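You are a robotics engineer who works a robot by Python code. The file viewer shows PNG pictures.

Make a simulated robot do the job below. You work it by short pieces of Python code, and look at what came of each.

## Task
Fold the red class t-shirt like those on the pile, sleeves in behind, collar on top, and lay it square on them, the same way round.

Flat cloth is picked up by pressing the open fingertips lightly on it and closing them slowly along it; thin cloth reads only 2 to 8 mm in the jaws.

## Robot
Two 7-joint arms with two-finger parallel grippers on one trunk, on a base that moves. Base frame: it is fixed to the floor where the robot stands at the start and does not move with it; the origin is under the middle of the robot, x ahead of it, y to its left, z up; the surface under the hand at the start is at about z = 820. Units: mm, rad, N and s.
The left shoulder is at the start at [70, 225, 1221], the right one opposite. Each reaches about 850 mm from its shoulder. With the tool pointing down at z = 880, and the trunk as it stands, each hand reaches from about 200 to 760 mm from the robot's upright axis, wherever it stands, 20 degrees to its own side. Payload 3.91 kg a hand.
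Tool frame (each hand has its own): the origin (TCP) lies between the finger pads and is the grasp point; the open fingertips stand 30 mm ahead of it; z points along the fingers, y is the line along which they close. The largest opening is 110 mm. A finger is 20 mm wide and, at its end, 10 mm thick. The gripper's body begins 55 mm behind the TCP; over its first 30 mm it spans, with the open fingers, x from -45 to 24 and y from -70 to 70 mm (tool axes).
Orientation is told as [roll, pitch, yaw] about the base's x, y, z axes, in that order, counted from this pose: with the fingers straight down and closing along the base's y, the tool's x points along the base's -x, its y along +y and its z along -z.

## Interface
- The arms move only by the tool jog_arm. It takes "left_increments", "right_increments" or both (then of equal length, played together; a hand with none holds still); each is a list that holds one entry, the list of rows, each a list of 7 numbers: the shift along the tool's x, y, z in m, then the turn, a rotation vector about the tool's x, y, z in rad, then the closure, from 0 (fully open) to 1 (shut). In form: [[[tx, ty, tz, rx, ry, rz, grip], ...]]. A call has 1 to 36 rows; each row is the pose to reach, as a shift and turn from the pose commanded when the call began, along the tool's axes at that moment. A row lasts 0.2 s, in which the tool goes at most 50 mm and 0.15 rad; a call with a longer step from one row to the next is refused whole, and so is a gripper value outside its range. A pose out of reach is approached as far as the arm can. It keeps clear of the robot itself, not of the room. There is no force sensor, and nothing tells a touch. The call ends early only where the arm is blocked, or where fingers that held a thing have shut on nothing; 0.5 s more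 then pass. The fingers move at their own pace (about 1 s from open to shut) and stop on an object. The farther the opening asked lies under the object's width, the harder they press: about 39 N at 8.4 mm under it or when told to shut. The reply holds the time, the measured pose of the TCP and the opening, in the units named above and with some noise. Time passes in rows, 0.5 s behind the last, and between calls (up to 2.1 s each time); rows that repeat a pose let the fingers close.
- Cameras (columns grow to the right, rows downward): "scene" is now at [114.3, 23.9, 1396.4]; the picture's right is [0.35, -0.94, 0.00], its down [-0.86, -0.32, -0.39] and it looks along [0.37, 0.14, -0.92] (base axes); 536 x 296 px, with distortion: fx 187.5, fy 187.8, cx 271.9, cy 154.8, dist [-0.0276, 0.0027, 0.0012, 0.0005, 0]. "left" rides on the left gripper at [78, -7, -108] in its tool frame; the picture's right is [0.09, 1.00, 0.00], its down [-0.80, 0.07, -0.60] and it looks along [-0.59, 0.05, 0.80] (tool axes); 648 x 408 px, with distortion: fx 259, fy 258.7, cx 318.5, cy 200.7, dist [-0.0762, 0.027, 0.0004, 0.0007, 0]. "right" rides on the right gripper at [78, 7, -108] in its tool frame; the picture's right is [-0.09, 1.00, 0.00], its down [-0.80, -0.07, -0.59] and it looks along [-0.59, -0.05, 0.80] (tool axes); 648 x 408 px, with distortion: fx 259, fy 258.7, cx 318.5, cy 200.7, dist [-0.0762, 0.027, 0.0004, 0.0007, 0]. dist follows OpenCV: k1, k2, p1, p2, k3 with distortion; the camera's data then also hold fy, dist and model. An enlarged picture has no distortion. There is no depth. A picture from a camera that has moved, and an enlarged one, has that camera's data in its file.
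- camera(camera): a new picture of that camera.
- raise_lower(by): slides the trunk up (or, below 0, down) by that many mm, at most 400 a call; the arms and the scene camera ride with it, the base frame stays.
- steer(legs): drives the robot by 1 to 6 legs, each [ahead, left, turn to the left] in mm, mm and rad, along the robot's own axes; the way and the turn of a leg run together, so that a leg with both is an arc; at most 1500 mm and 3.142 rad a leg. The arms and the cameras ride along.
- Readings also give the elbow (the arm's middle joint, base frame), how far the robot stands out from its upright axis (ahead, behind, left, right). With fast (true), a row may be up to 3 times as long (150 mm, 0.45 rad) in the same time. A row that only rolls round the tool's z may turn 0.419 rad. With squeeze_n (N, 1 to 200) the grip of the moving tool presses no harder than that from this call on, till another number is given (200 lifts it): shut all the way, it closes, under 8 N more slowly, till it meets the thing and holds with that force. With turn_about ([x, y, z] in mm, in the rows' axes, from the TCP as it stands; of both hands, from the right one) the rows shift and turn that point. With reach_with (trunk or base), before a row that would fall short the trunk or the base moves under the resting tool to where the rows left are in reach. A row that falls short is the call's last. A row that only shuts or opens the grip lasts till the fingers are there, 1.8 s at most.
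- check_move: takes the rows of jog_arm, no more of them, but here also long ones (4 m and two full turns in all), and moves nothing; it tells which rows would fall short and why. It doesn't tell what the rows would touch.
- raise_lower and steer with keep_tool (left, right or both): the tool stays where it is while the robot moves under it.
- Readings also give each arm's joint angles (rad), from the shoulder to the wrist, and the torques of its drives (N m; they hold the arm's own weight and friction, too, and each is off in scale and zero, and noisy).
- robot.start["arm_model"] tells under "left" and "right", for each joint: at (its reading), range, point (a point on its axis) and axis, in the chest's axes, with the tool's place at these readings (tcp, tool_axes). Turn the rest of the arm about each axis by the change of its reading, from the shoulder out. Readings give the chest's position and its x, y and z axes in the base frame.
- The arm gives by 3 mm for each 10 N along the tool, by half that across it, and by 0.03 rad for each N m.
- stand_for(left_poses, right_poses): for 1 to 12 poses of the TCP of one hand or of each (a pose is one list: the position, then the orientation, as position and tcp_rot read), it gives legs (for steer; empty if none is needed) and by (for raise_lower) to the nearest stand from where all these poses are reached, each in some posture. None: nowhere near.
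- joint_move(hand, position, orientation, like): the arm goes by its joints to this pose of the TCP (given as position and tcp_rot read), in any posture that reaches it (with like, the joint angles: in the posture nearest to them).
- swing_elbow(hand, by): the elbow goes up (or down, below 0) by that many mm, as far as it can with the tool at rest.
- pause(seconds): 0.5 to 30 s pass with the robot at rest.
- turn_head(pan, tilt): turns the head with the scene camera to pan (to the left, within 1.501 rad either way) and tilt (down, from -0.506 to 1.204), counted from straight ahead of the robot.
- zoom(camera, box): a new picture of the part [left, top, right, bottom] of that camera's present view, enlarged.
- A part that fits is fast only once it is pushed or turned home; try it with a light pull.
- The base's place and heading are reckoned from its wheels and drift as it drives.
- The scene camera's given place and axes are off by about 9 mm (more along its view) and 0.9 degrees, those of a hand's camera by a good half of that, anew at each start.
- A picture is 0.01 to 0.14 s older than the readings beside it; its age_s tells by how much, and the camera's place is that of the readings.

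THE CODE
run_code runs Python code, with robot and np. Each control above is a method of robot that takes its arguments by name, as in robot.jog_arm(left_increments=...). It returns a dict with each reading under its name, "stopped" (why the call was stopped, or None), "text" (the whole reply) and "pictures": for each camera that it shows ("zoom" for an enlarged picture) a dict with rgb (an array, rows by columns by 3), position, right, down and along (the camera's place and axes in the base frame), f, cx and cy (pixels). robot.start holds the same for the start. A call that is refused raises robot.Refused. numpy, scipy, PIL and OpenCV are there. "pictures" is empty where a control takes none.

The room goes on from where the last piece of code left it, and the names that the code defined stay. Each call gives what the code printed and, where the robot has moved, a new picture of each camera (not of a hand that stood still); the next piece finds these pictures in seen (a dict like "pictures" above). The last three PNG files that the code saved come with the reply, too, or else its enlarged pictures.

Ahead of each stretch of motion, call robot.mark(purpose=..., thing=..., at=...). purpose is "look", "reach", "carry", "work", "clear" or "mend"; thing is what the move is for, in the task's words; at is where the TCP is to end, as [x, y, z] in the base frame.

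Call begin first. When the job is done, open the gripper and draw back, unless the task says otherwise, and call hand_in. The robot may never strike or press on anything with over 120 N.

Request:
begin()

```text
The code runs in /workdir/runs/start0.
time_s: 0.0
left_position: [395.0, 292.9, 1145.3]
left_tcp_rot: [0.0, 0.002, 0.0]
left_finger_gap: 109.8
left_joint angles: [-0.171, 2.363, 0.475, 2.086, -1.286, 0.761, 2.468]
left_joint torques: [8.36, 6.15, 5.04, -4.21, -0.01, -0.13, 0.15]
left_elbow: [125.0, 429.0, 1435.0]
right_position: [442.9, -22.2, 1081.4]
right_tcp_rot: [-0.002, 0.002, 0.0]
right_finger_gap: 109.8
right_joint angles: [2.653, 0.009, -2.454, 1.868, -0.469, 0.833, -2.878]
right_joint torques: [12.13, 3.0, 3.19, -8.02, 0.01, -0.1, -0.05]
right_elbow: [224.0, -215.0, 1479.0]
trunk travel left (down, up): [-716.0, 224.0]
robot x, y, heading: [1.9, 3.9, -0.001]
stands out: [490.0, 260.0, 510.0, 290.0]
chest position: [4.0, 1.7, 1221.3]
chest axes: [[1.0, 0.0, -0.0033], [0.0, 1.0, -0.0013], [0.0033, 0.0013, 1.0]]
head pan, tilt: [0.354, 1.164]
at 0 s; pictures: scene, right, left
```

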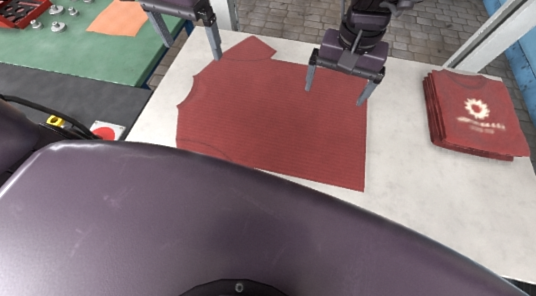

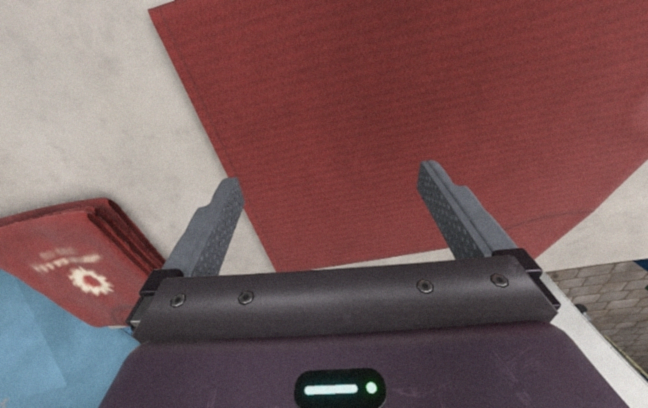

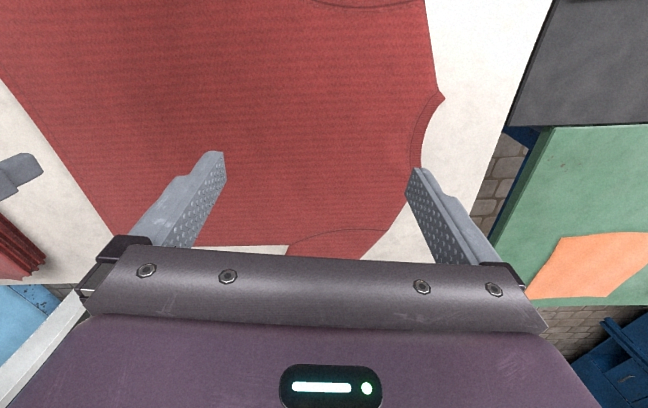

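```python
import json
print({k:(v if k not in('pictures','text') else None) for k,v in robot.start.items()})
for k,p in robot.start['pictures'].items():
    print(k,{a:b for a,b in p.items() if a!='rgb'})
z=robot.zoom(camera='scene',box=[400,50,536,180])
z2=robot.zoom(camera='scene',box=[140,10,400,210])
print({a:b for a,b in z['pictures']['zoom'].items() if a!='rgb'}, z['pictures']['zoom']['rgb'].shape)
```

```text
{'stopped': None, 'text': None, 'time_s': 0.0, 'left_position': [395.0, 292.9, 1145.3], 'left_tcp_rot': [0.0, 0.002, 0.0], 'left_finger_gap': 109.8, 'left_joint angles': [-0.171, 2.363, 0.475, 2.086, -1.286, 0.761, 2.468], 'left_joint torques': [8.36, 6.15, 5.04, -4.21, -0.01, -0.13, 0.15], 'left_elbow': [125.0, 429.0, 1435.0], 'right_position': [442.9, -22.2, 1081.4], 'right_tcp_rot': [-0.002, 0.002, 0.0], 'right_finger_gap': 109.8, 'right_joint angles': [2.653, 0.009, -2.454, 1.868, -0.469, 0.833, -2.878], 'right_joint torques': [12.13, 3.0, 3.19, -8.02, 0.01, -0.1, -0.05], 'right_elbow': [224.0, -215.0, 1479.0], 'trunk travel left (down, up)': [-716.0, 224.0], 'robot x, y, heading': [1.9, 3.9, -0.001], 'stands out': [490.0, 260.0, 510.0, 290.0], 'chest position': [4.0, 1.7, 1221.3], 'chest axes': [[1.0, 0.0, -0.0033], [0.0, 1.0, -0.0013], [0.0033, 0.0013, 1.0]], 'head pan, tilt': [0.354, 1.164], 'pictures': None, 'arm_model': {'left': {'at': [-0.17122, 2.36283, 0.47473, 2.08619, -1.28578, 0.76114, 2.46824], 'range': [[-1.15192, 2.96706], [-0.40143, 2.56563], [-2.56563, 2.56563], [0.03491, 2.51327], [-1.46608, 1.46608], [-2.00713, 2.00713], [-3.00197, 3.00197]], 'point': [[66.0, 153.4, 0.6], [66.0, 223.4, 0.7], [76.7, 286.5, 64.0], [120.3, 427.3, 214.9], [345.6, 257.0, 171.6], [386.3, 289.4, 117.6], [386.6, 289.5, 62.6]], 'axis': [[0.0, -1.0, -0.0013], [0.9859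, 0.0002, -0.1672], [-0.119, -0.7014, -0.7027], [0.3462, 0.634, -0.6915], [-0.5622, -0.4499, -0.6939], [-0.6235, 0.7818, -0.0018], [-0.0056, -0.0022, 1.0]], 'slides': [False, False, False, False, False, False, False], 'tcp': [387.4, 289.8, -72.4], 'tool_axes': [[-1.0, 0.0002, -0.0056], [0.0002, 1.0, 0.0022], [0.0056, 0.0022, -1.0]]}, 'right': {'at': [2.65377, 0.0096, -2.45481, 1.86698, -0.47002, 0.83217, -2.87718], 'range': [[-1.15192, 2.96706], [-0.40143, 2.56563], [-2.56563, 2.56563], [0.03491, 2.51327], [-1.46608, 1.46608], [-2.00713, 2.00713], [-3.00197, 3.00197]], 'point': [[66.0, -156.6, 0.2], [66.0, -226.6, 0.1], [107.9, -227.6, 79.7], [219.4, -217.2, 258.5], [380.9, -39.8, 103.3], [434.7, -25.3, 53.1], [435.0, -25.2, -1.9]], 'axis': [[0.0, -1.0, -0.0013], [0.8849, 0.0006, -0.4658], [0.4658, -0.0108, 0.8848], [-0.5576, 0.7728, 0.303], [0.646, 0.1748, 0.743], [-0.2611, 0.9653, -0.0002], [0.0053, 0.0013, -1.0]], 'slides': [False, False, False, False, False, False, False], 'tcp': [435.7, -25.1, -136.9], 'tool_axes': [[-1.0, 0.0003, -0.0053], [0.0003, 1.0, 0.0013], [0.0053, 0.0013, -1.0]]}}}
scene {'position': array([ 114.3,   23.9, 1396.4]), 'right': array([ 3.467e-01, -9.380e-01,  1.000e-04]), 'down': array([-0.863 , -0.319 , -0.3917]), 'along': array([ 0.3674,  0.1357, -0.9201]), 'f': 187.5, 'cx': 271.9, 'cy': 154.8, 'fy': 187.8, 'dist': array([-0.0276,  0.0027,  0.0012,  0.0005,  0.    ]), 'model': 'radial', 'age_s': 0.097}
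right {'position': array([ 365.2,  -15.6, 1190. ]), 'right': array([ 0.0877,  0.9962, -0.0021]), 'down': array([ 0.8013, -0.0693,  0.5943]), 'along': array([ 0.5919, -0.0539, -0.8042]), 'f': 259.0, 'cx': 318.5, 'cy': 200.7, 'fy': 258.7, 'dist': array([-0.0762,  0.027 ,  0.0004,  0.0007,  0.    ]), 'model': 'radial', 'age_s': 0.093}
left {'position': array([ 317.5,  286.8, 1253.1]), 'right': array([-8.83e-02,  9.96e-01, -9.00e-04]), 'down': array([0.8011, 0.0715, 0.5943]), 'along': array([ 0.592 ,  0.0518, -0.8043]), 'f': 259.0, 'cx': 318.5, 'cy': 200.7, 'fy': 258.7, 'dist': array([-0.0762,  0.027 ,  0.0004,  0.0007,  0.    ]), 'model': 'radial', 'age_s': 0.093}
{'position': array([ 114.3,   23.9, 1396.4]), 'right': array([ 3.467e-01, -9.380e-01,  1.000e-04]), 'down': array([-0.863 , -0.319 , -0.3917]), 'along': array([ 0.3674,  0.1357, -0.9201]), 'f': 402.0, 'cx': -112.5, 'cy': 238.1, 'age_s': 0.097} (294, 536, 3)
at 0 s; pictures: 002_zoom.png, 003_zoom.png
```

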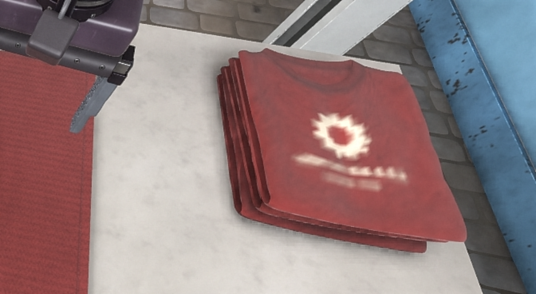

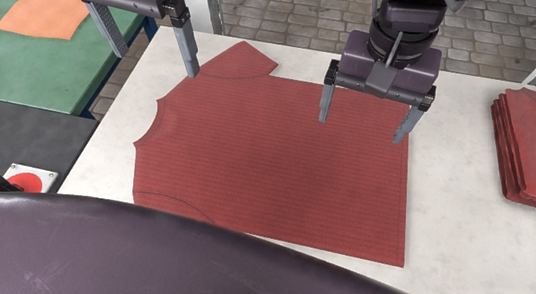

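```python
import cv2
from PIL import Image, ImageDraw
def proj(p,P):
    P=np.asarray(P,float); d=P-np.asarray(p['position'])
    x=d@np.asarray(p['right']); y=d@np.asarray(p['down']); z=d@np.asarray(p['along'])
    x=x/z;y=y/z
    if 'dist' in p and p['dist'] is not None:
        k1,k2,p1,p2,k3=p['dist']; r2=x*x+y*y; g=1+k1*r2+k2*r2**2+k3*r2**3
        x,y=x*g+2*p1*x*y+p2*(r2+2*x*x), y*g+p1*(r2+2*y*y)+2*p2*x*y
    return np.stack([p['f']*x+p['cx'],p.get('fy',p['f'])*y+p['cy']],-1),z
def ray(p,u,v):
    K=np.array([[p['f'],0,p['cx']],[0,p.get('fy',p['f']),p['cy']],[0,0,1.]])
    D=np.asarray(p['dist'],float) if p.get('dist') is not None else np.zeros(5)
    x,y=cv2.undistortPointsIter(np.array([[[u,v]]],float),K,D,None,None,(3,50,1e-9))[0,0]
    d=x*np.asarray(p['right'])+y*np.asarray(p['down'])+np.asarray(p['along'])
    return d/np.linalg.norm(d)
def unp(p,u,v,z=820):
    d=ray(p,u,v); o=np.asarray(p['position']); return o+d*(z-o[2])/d[2]
def tri(obs):
    A=np.zeros((3,3));b=np.zeros(3)
    for p,u,v in obs:
        d=ray(p,u,v);M=np.eye(3)-np.outer(d,d);A+=M;b+=M@np.asarray(p['position'])
    X=np.linalg.solve(A,b)
    return X,[np.round(proj(p,X)[0]-[u,v],1) for p,u,v in obs]
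def top(p,z=820,xr=(100,900),yr=(-700,600),s=1.0,grid=100,name=None):
    xs=np.arange(xr[1],xr[0],-1/s); ys=np.arange(yr[1],yr[0],-1/s)
    Y,X=np.meshgrid(ys,xs); P=np.stack([X,Y,np.full_like(X,z)],-1)
    uv,zz=proj(p,P); uv[zz<1]=-10
    im=cv2.remap(np.ascontiguousarray(p['rgb']),uv[...,0].astype('f4'),uv[...,1].astype('f4'),cv2.INTER_CUBIC)
    if grid:
        im=im.copy(); ov=im.copy()
        for x in range(int(np.ceil(xr[0]/grid))*grid,int(xr[1])+1,grid):
            r=int(round((xr[1]-x)*s)); cv2.line(ov,(0,r),(im.shape[1],r),(0,255,255),1)
        for y in range(int(np.ceil(yr[0]/grid))*grid,int(yr[1])+1,grid):
            c=int(round((yr[1]-y)*s)); cv2.line(ov,(c,0),(c,im.shape[0]),(0,255,255),1)
        im=cv2.addWeighted(im,0.65,ov,0.35,0)
        for x in range(int(np.ceil(xr[0]/grid))*grid,int(xr[1])+1,grid):
            r=int(round((xr[1]-x)*s)); cv2.putText(im,str(x),(2,r-2),0,0.4,(0,0,255),1)
        for y in range(int(np.ceil(yr[0]/grid))*grid,int(yr[1])+1,grid):
            c=int(round((yr[1]-y)*s)); cv2.putText(im,str(y),(c+2,12),0,0.4,(0,0,255),1)
    if name: Image.fromarray(im).save(name)
    return im
S0=robot.start['pictures']
for k in S0: top(S0[k],name=f'top_{k}.png')
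```

```text
at 0 s; pictures: top_scene.png, top_right.png, top_left.png
```

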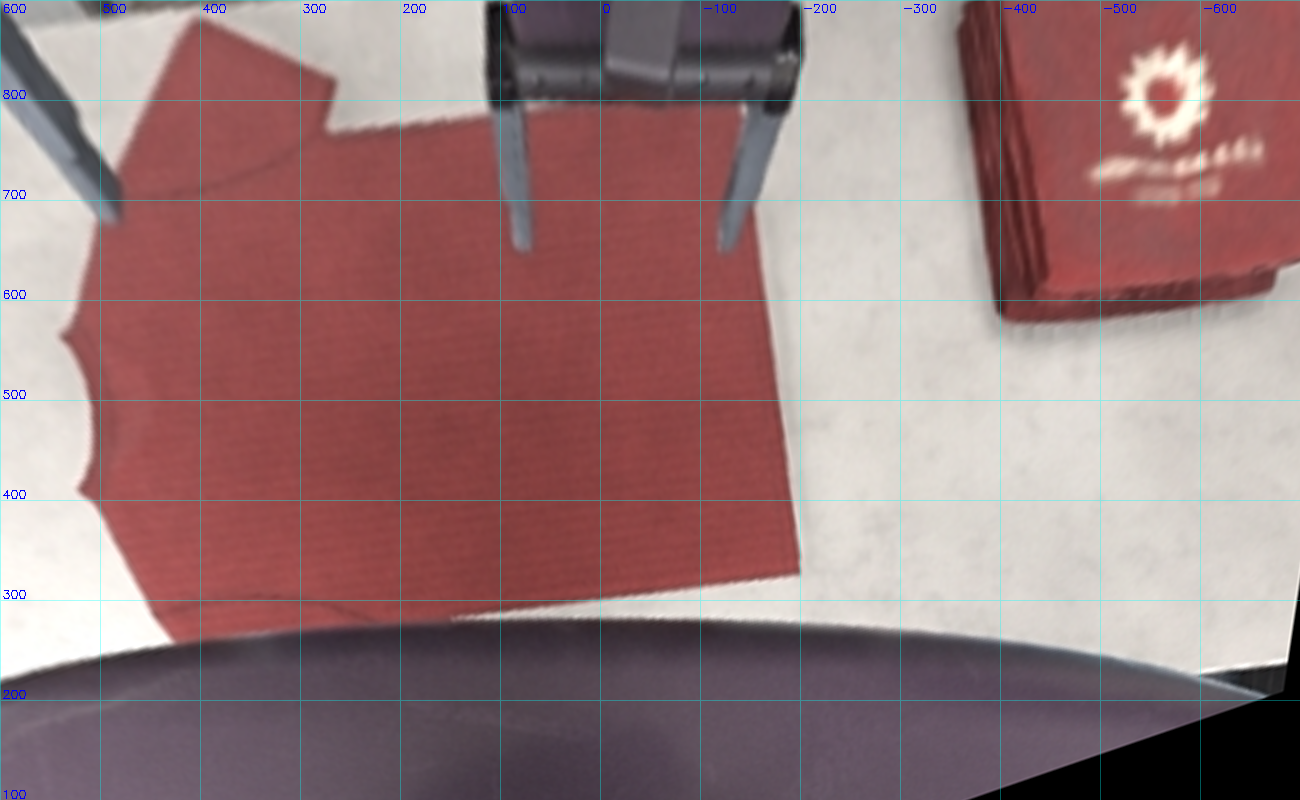

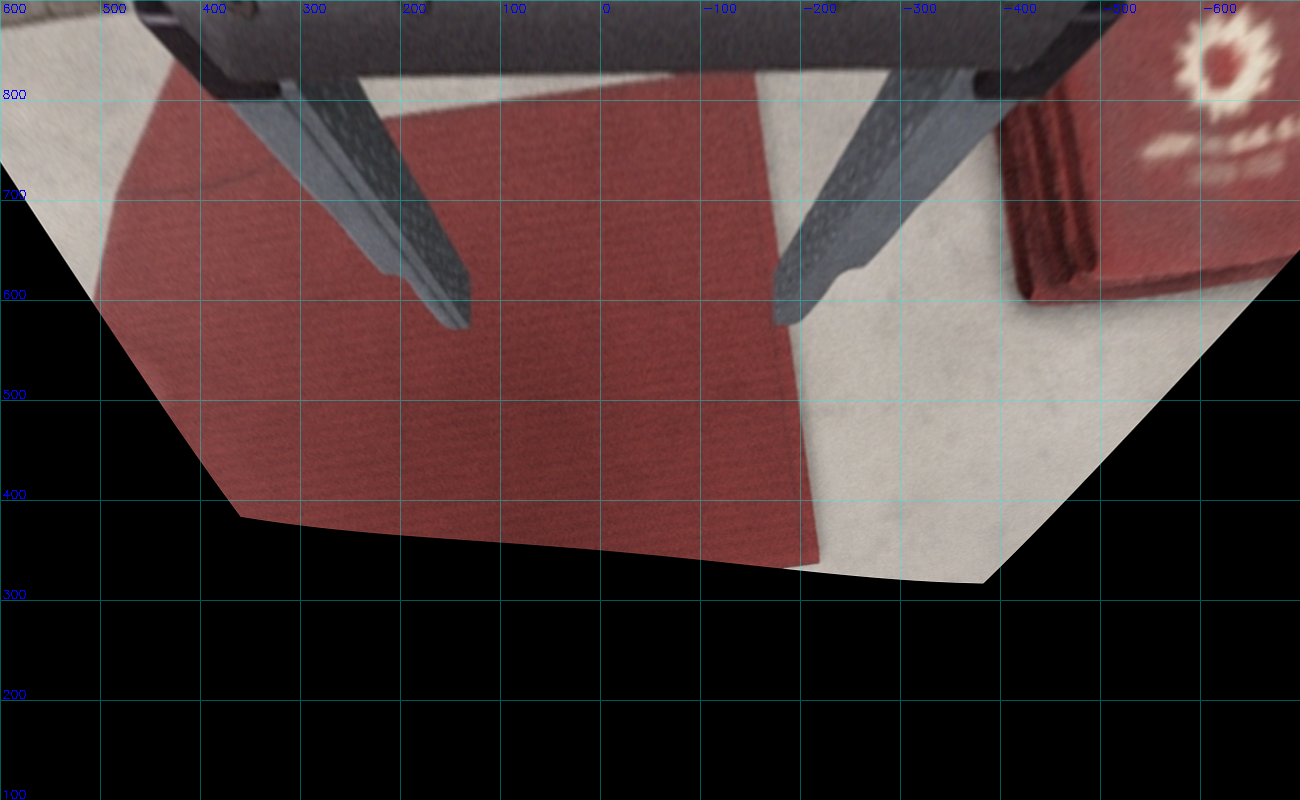

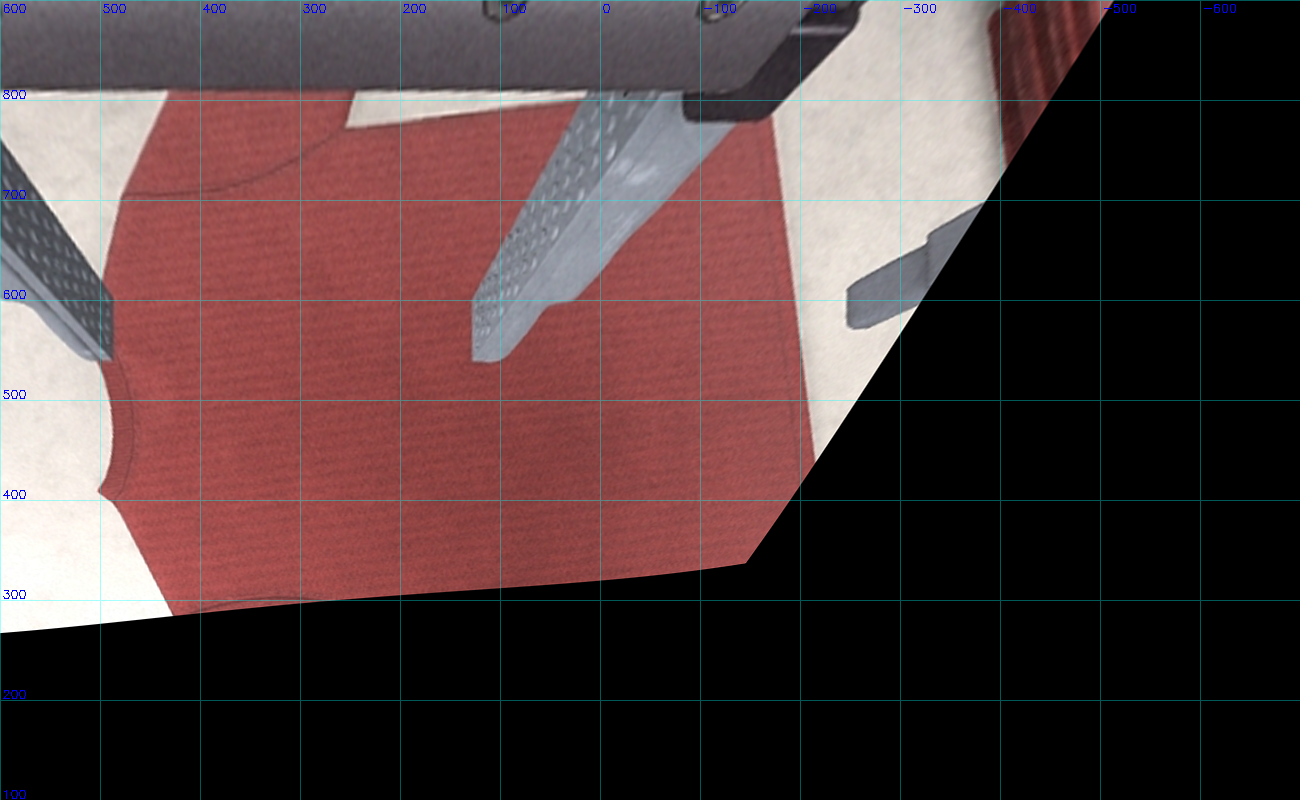

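```python
robot.mark(purpose='look',thing='pile of folded shirts',at=[442.9,-22.2,1081.4])
r=robot.turn_head(pan=-0.62,tilt=0.75)
print(r['text'])
P1=robot.camera(camera='scene')['pictures']['scene']
Z1=robot.zoom(camera='scene',box=[200,80,350,200])['pictures']['zoom']
Image.fromarray(Z1['rgb']).resize((1072,592),Image.BICUBIC).save('z1.png')
top(P1,xr=(0,1100),yr=(-900,300),name='t1.png');
```

```text
time_s: 1.6
left_position: [395.0, 292.7, 1145.6]
left_tcp_rot: [-0.002, 0.002, 0.0]
left_finger_gap: 109.8
left_joint angles: [-0.171, 2.363, 0.475, 2.086, -1.286, 0.763, 2.468]
left_joint torques: [8.12, 6.02, 5.12, -4.03, -0.05, -0.14, 0.17]
left_elbow: [125.0, 429.0, 1435.0]
right_position: [442.9, -21.8, 1081.2]
right_tcp_rot: [-0.002, 0.002, 0.0]
right_finger_gap: 109.8
right_joint angles: [2.653, 0.007, -2.454, 1.866, -0.471, 0.834, -2.876]
right_joint torques: [12.08, 2.98, 3.19, -7.92, -0.02, -0.1, -0.02]
right_elbow: [225.0, -215.0, 1479.0]
trunk travel left (down, up): [-716.0, 224.0]
robot x, y, heading: [1.9, 3.9, -0.001]
stands out: [490.0, 260.0, 510.0, 290.0]
chest position: [4.1, 1.7, 1221.3]
chest axes: [[1.0, 0.0, -0.0033], [0.0, 1.0, -0.0013], [0.0033, 0.0013, 1.0]]
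head pan, tilt: [-0.618, 0.752]
at 2 s; pictures: scene, z1.png, t1.png
```

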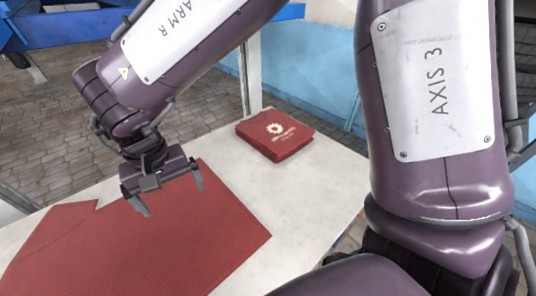

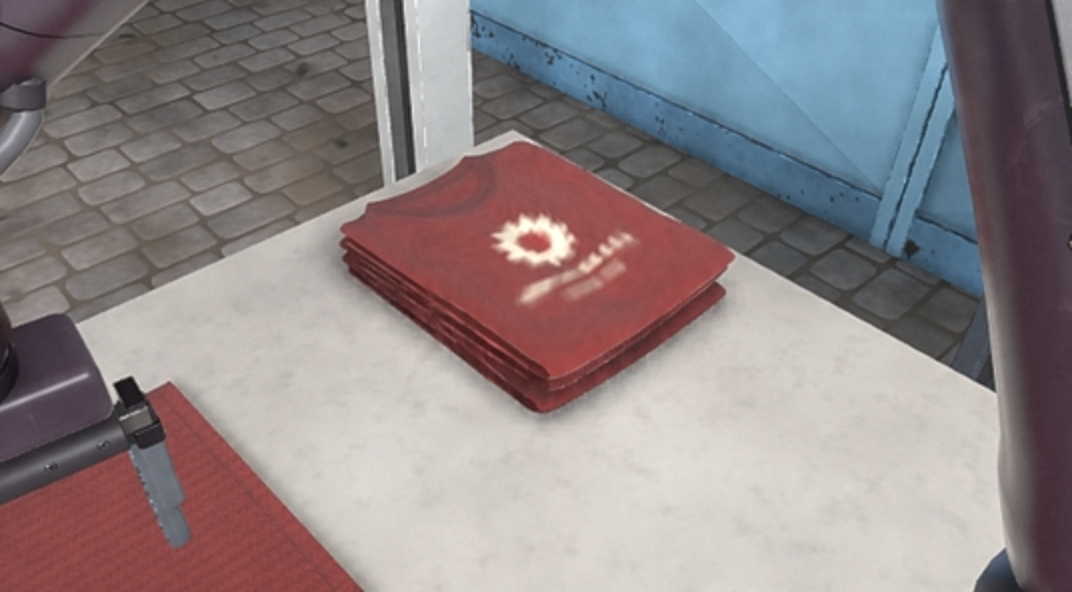

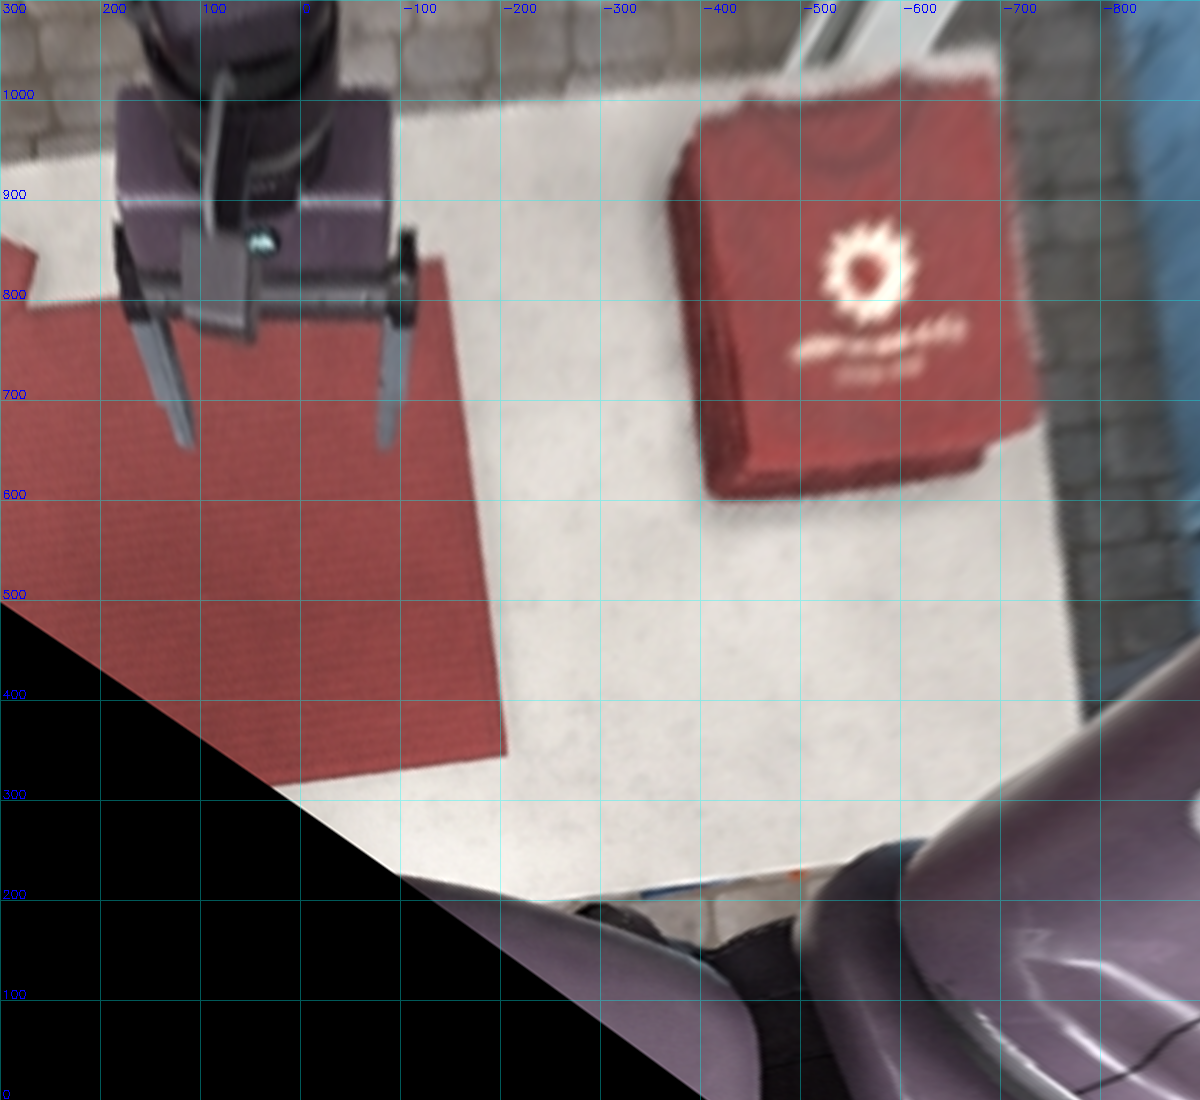

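```python
def zm(cam,box,name=None,k=2):
    z=robot.zoom(camera=cam,box=box)['pictures']['zoom']
    if name:
        h,w=z['rgb'].shape[:2]
        Image.fromarray(z['rgb']).resize((w*k,h*k),Image.BICUBIC).save(name)
    return z
Za=zm('scene',[228,105,322,167],'za.png')
Zb=zm('left',[350,60,510,260],'zb.png')
Zc=zm('right',[0,180,200,340],'zc.png')
```

```text
at 2 s; pictures: za.png, zb.png, zc.png
```

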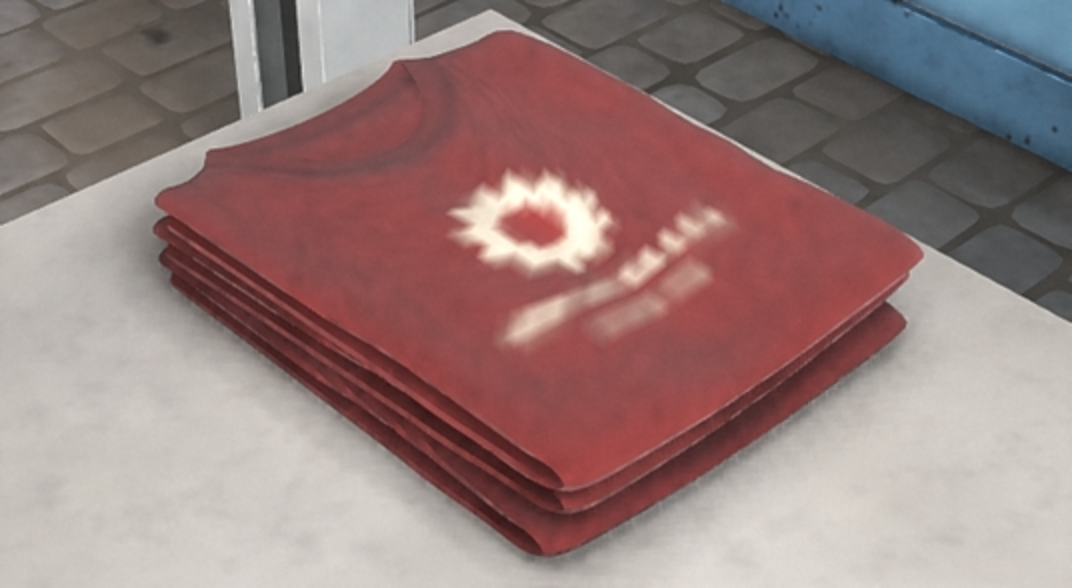

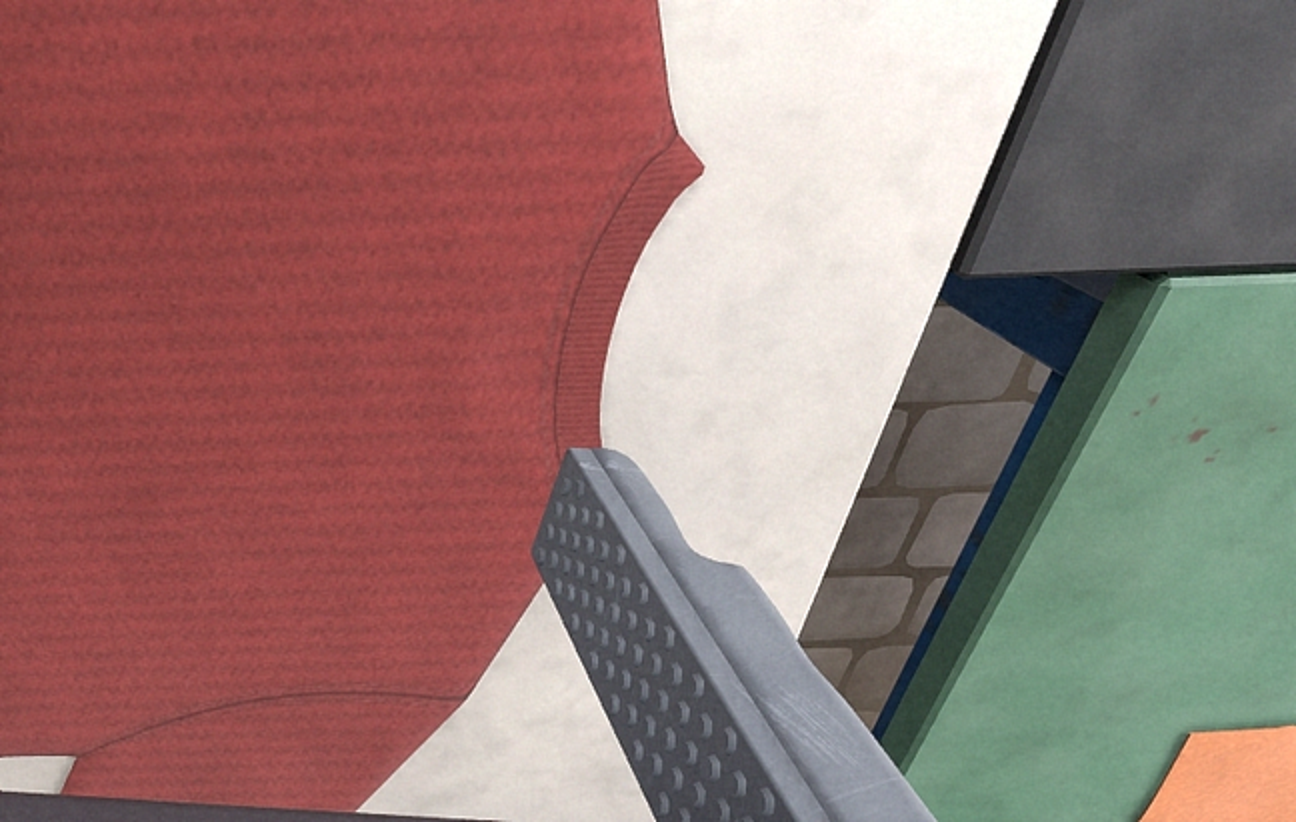

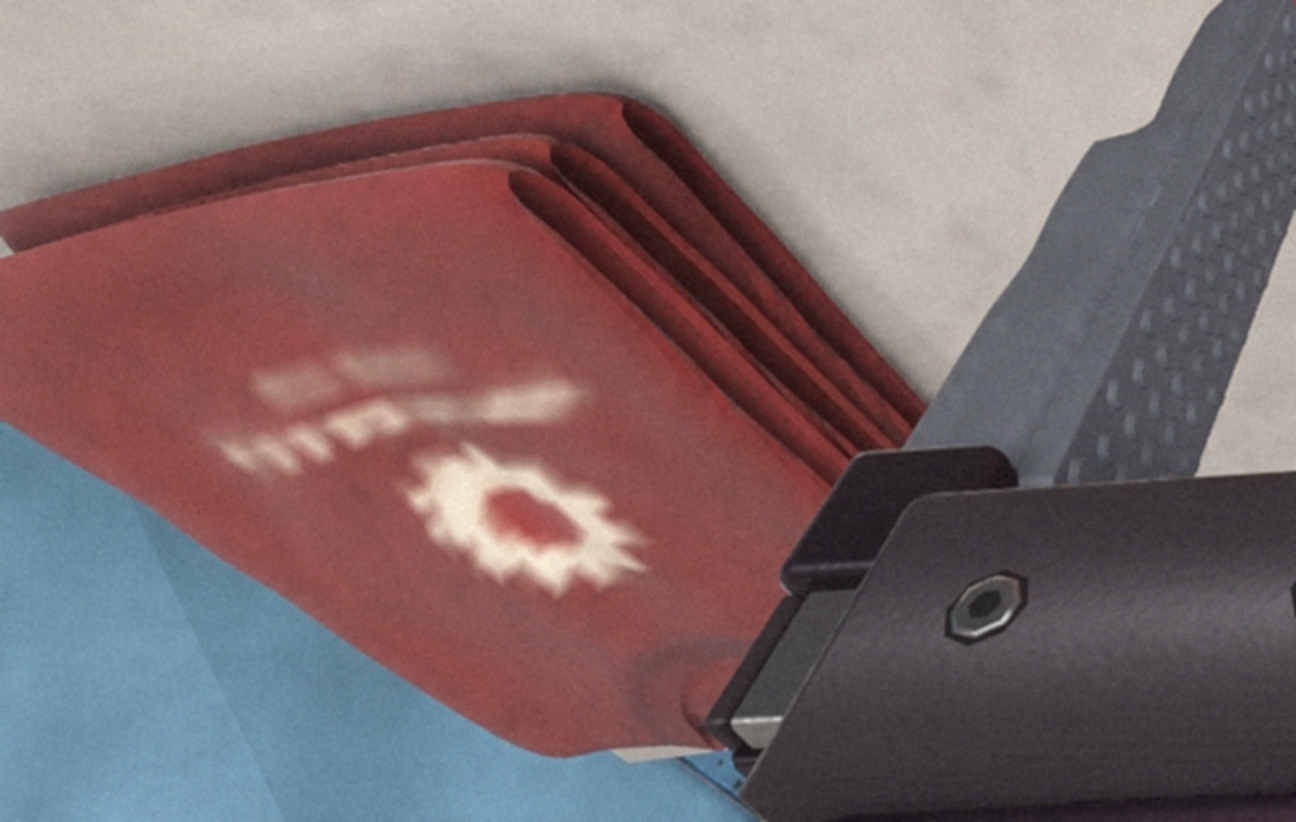

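```python
from scipy.spatial.transform import Rotation as Rot
R0=np.diag([-1.,1,-1])
def Rof(rpy): return Rot.from_euler('xyz',rpy).as_matrix()@R0
def rpy_of(R): return Rot.from_matrix(R@R0.T).as_euler('xyz')
st=r
def tool(st,h): return np.array(st[h+'_position'],float),Rof(st[h+'_tcp_rot'])
def tips(st,h):
    p,R=tool(st,h); g=st[h+'_finger_gap']/2
    return np.array([p+R@np.array([x,s*g,30]) for s in(-1,1) for x in (10,-10)])
def draw(z,pts,k=2,col=(0,255,0)):
    h,w=z['rgb'].shape[:2]
    im=Image.fromarray(z['rgb']).resize((w*k,h*k),Image.BICUBIC); d=ImageDraw.Draw(im)
    for i,P in enumerate(pts):
        u,v=(proj(z,P)[0]+0.5)*k-0.5
        d.ellipse([u-3,v-3,u+3,v+3],outline=col); d.text((u+5,v),str(i),fill=col)
    return im
ZL=zm('left',[180,120,460,230]); ZR=zm('right',[180,130,470,240])
draw(ZL,tips(st,'left')).save('a.png'); draw(ZR,tips(st,'right')).save('b.png')
ZS=zm('scene',[105,155,225,225]); draw(ZS,tips(st,'right')).save('c.png')
for z,h in((ZL,'left'),(ZR,'right'),(ZS,'right')): print((proj(z,tips(st,h))[0]+.5)*2-.5, z['f'])
```

```text
[[ 213.11385263  284.39491244]
 [ 232.01400428  419.36726334]
 [1058.1899777   352.73351511]
 [1015.98563269  478.11431776]] 583.3
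[[ 218.36060265  308.06713228]
 [ 258.68945941  428.64402263]
 [1029.66575994  243.33835125]
 [1011.6624048   373.05602064]] 563.2
[[894.75444562 329.36965614]
 [869.88162497 283.7026786 ]
 [491.27919425 533.67439924]
 [475.19192026 477.02175199]] 768.2
at 2 s; pictures: a.png, b.png, c.png
```

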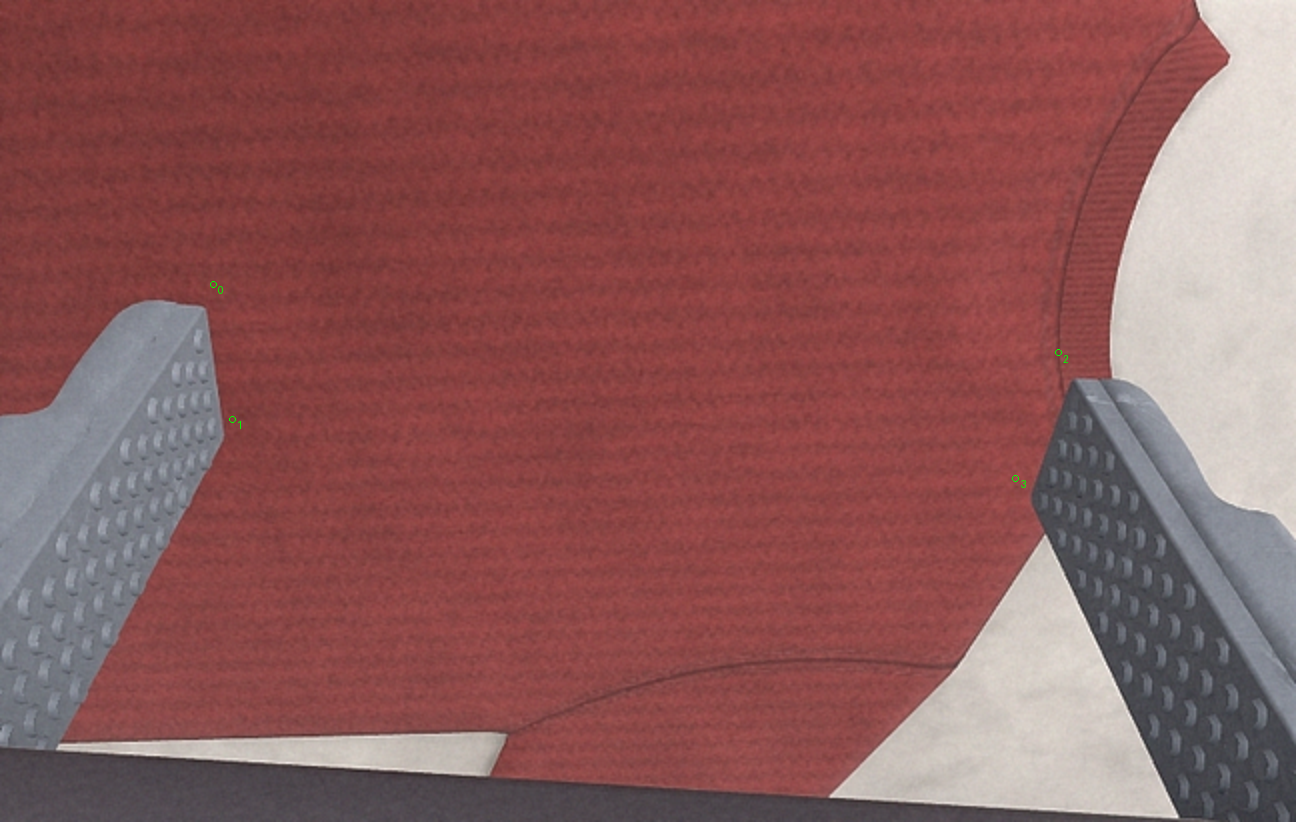

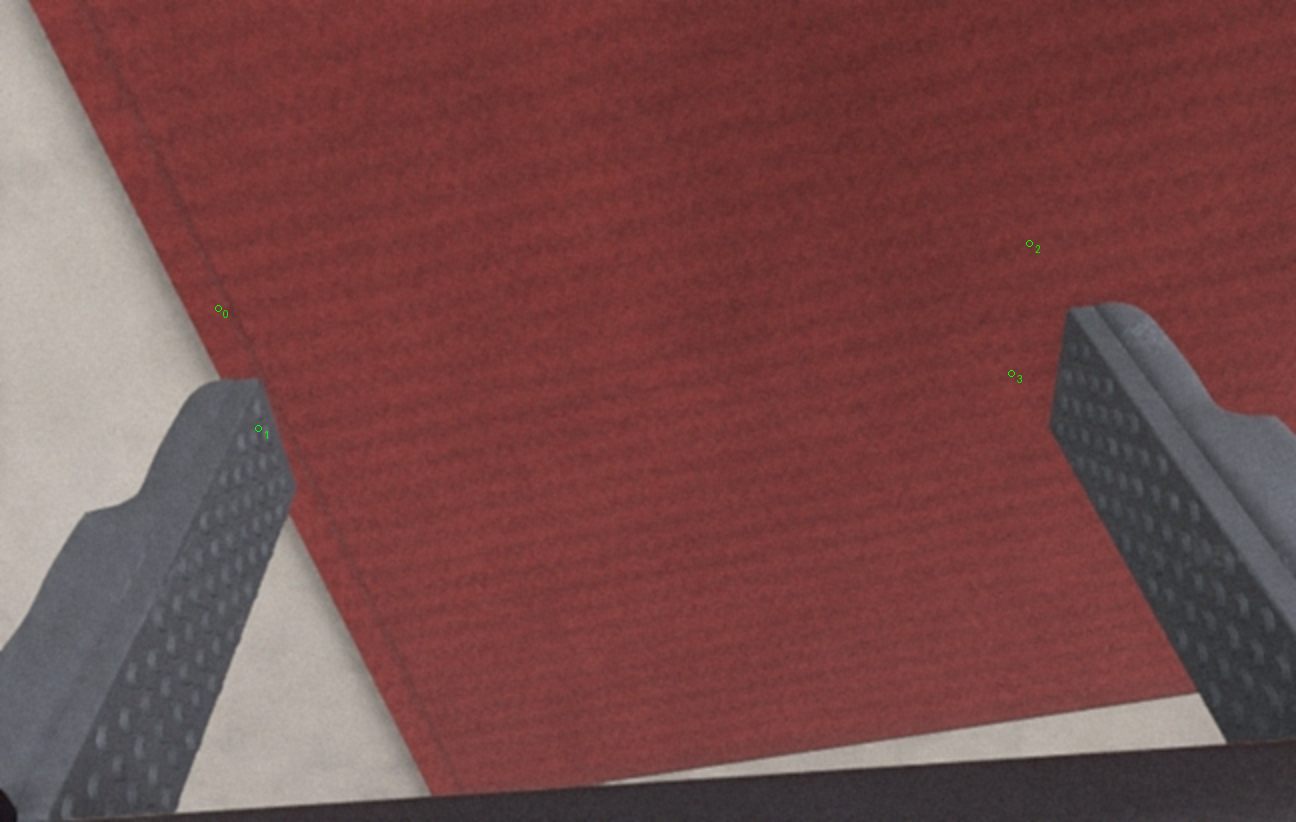

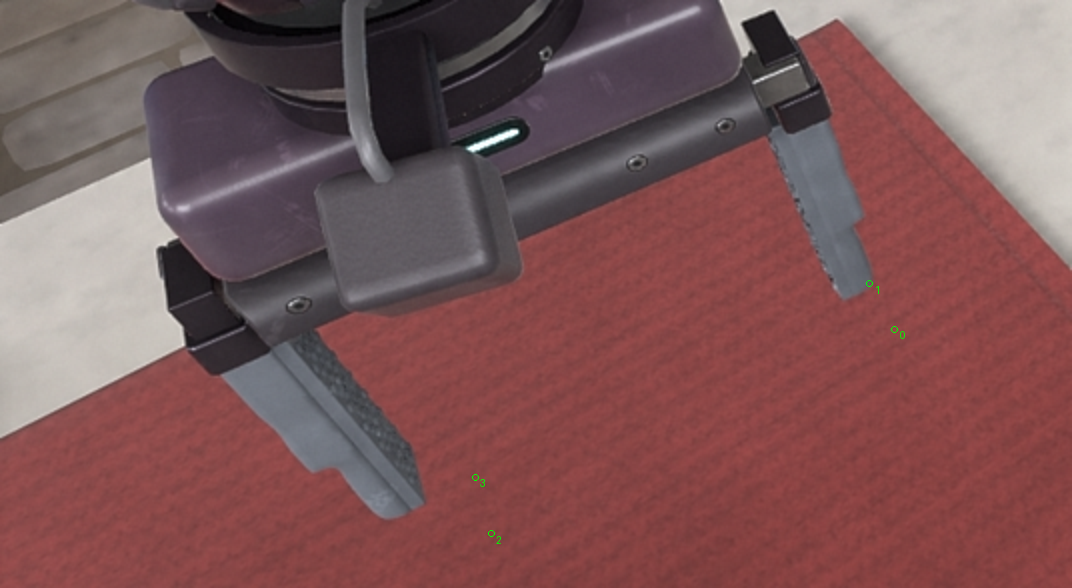

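```python
ZS2=zm('scene',[20,180,140,260],'a.png')
ZS3=zm('scene',[225,200,345,270],'b.png')
ZR2=zm('right',[110,0,230,80],'c.png')
```

```text
at 2 s; pictures: a.png, b.png, c.png
```

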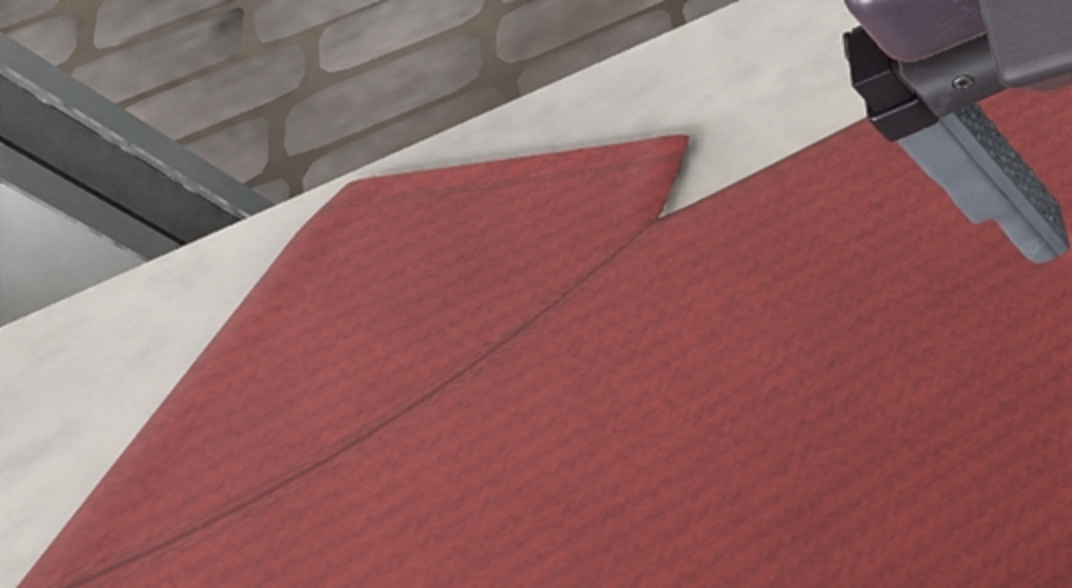

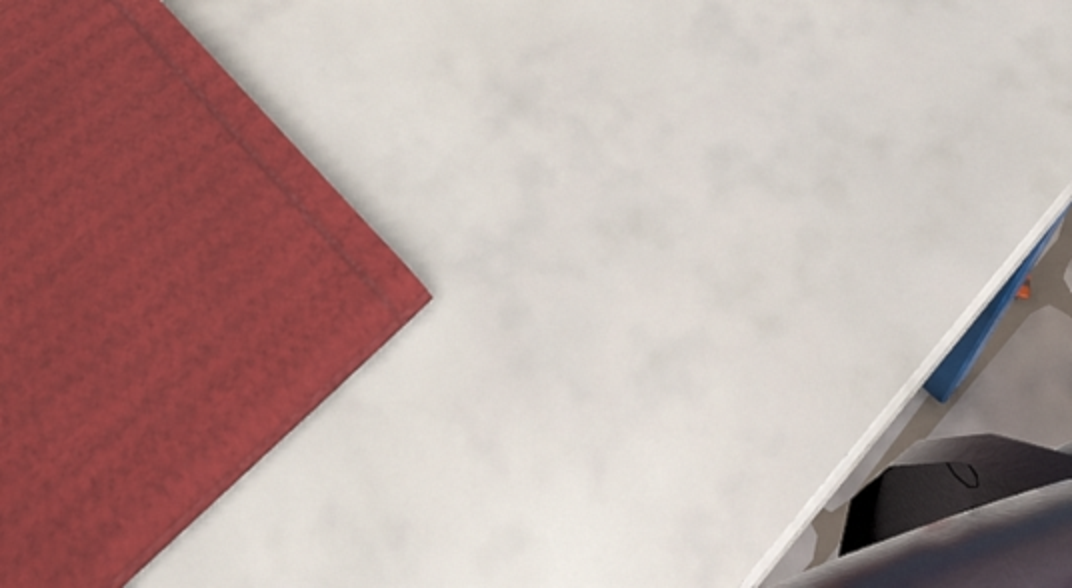

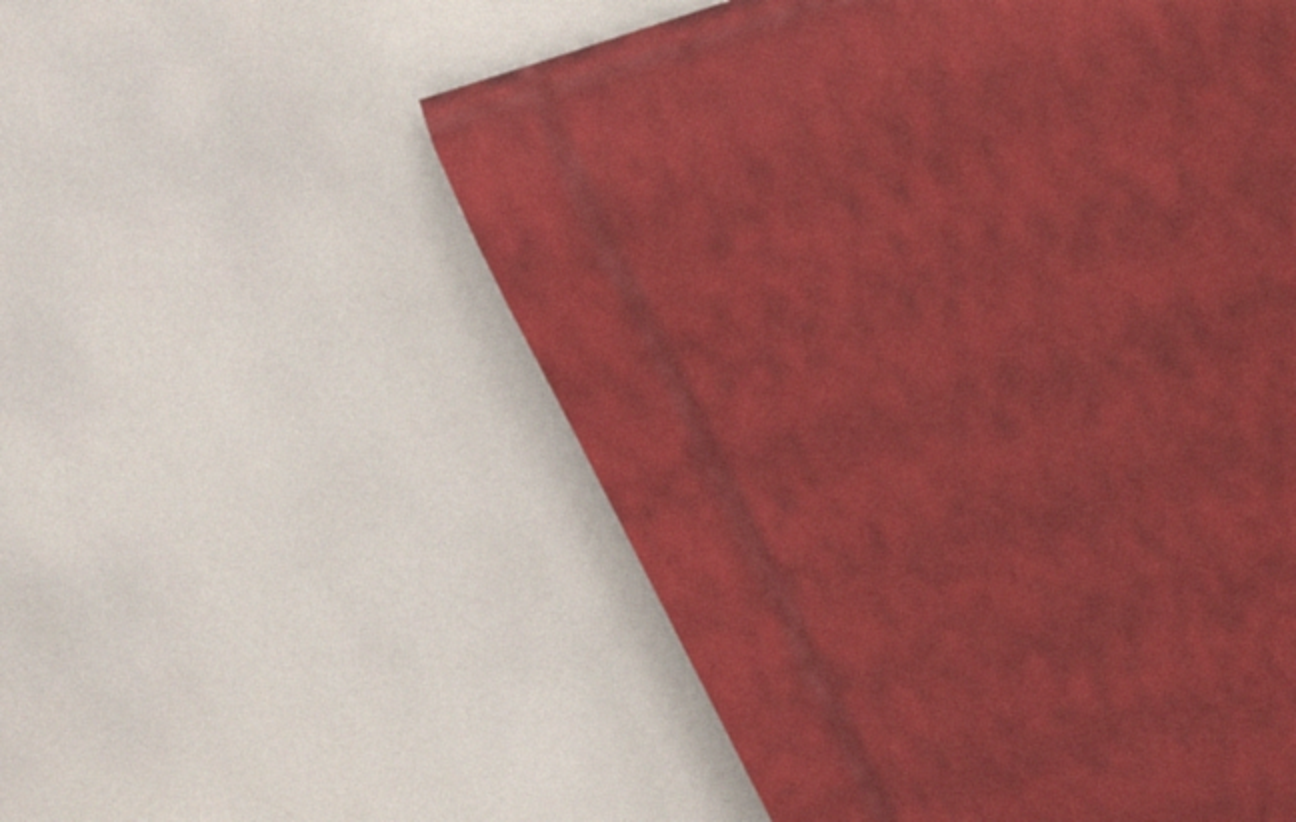

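```python
ZR3=zm('right',[500,100,648,280],'a.png')
Image.fromarray(z2['pictures']['zoom']['rgb']).resize((1608,882),Image.BICUBIC).save('b.png')
Image.fromarray(z['pictures']['zoom']['rgb']).resize((1072,588),Image.BICUBIC).save('c.png')
```

```text
Traceback (most recent call last):
  File "code7", line 4, in <module>
    Image.fromarray(z['pictures']['zoom']['rgb']).resize((1072,588),Image.BICUBIC).save('c.png')
                    ~^^^^^^^^^^^^
KeyError: 'pictures'
at 2 s; pictures: a.png, b.png
```

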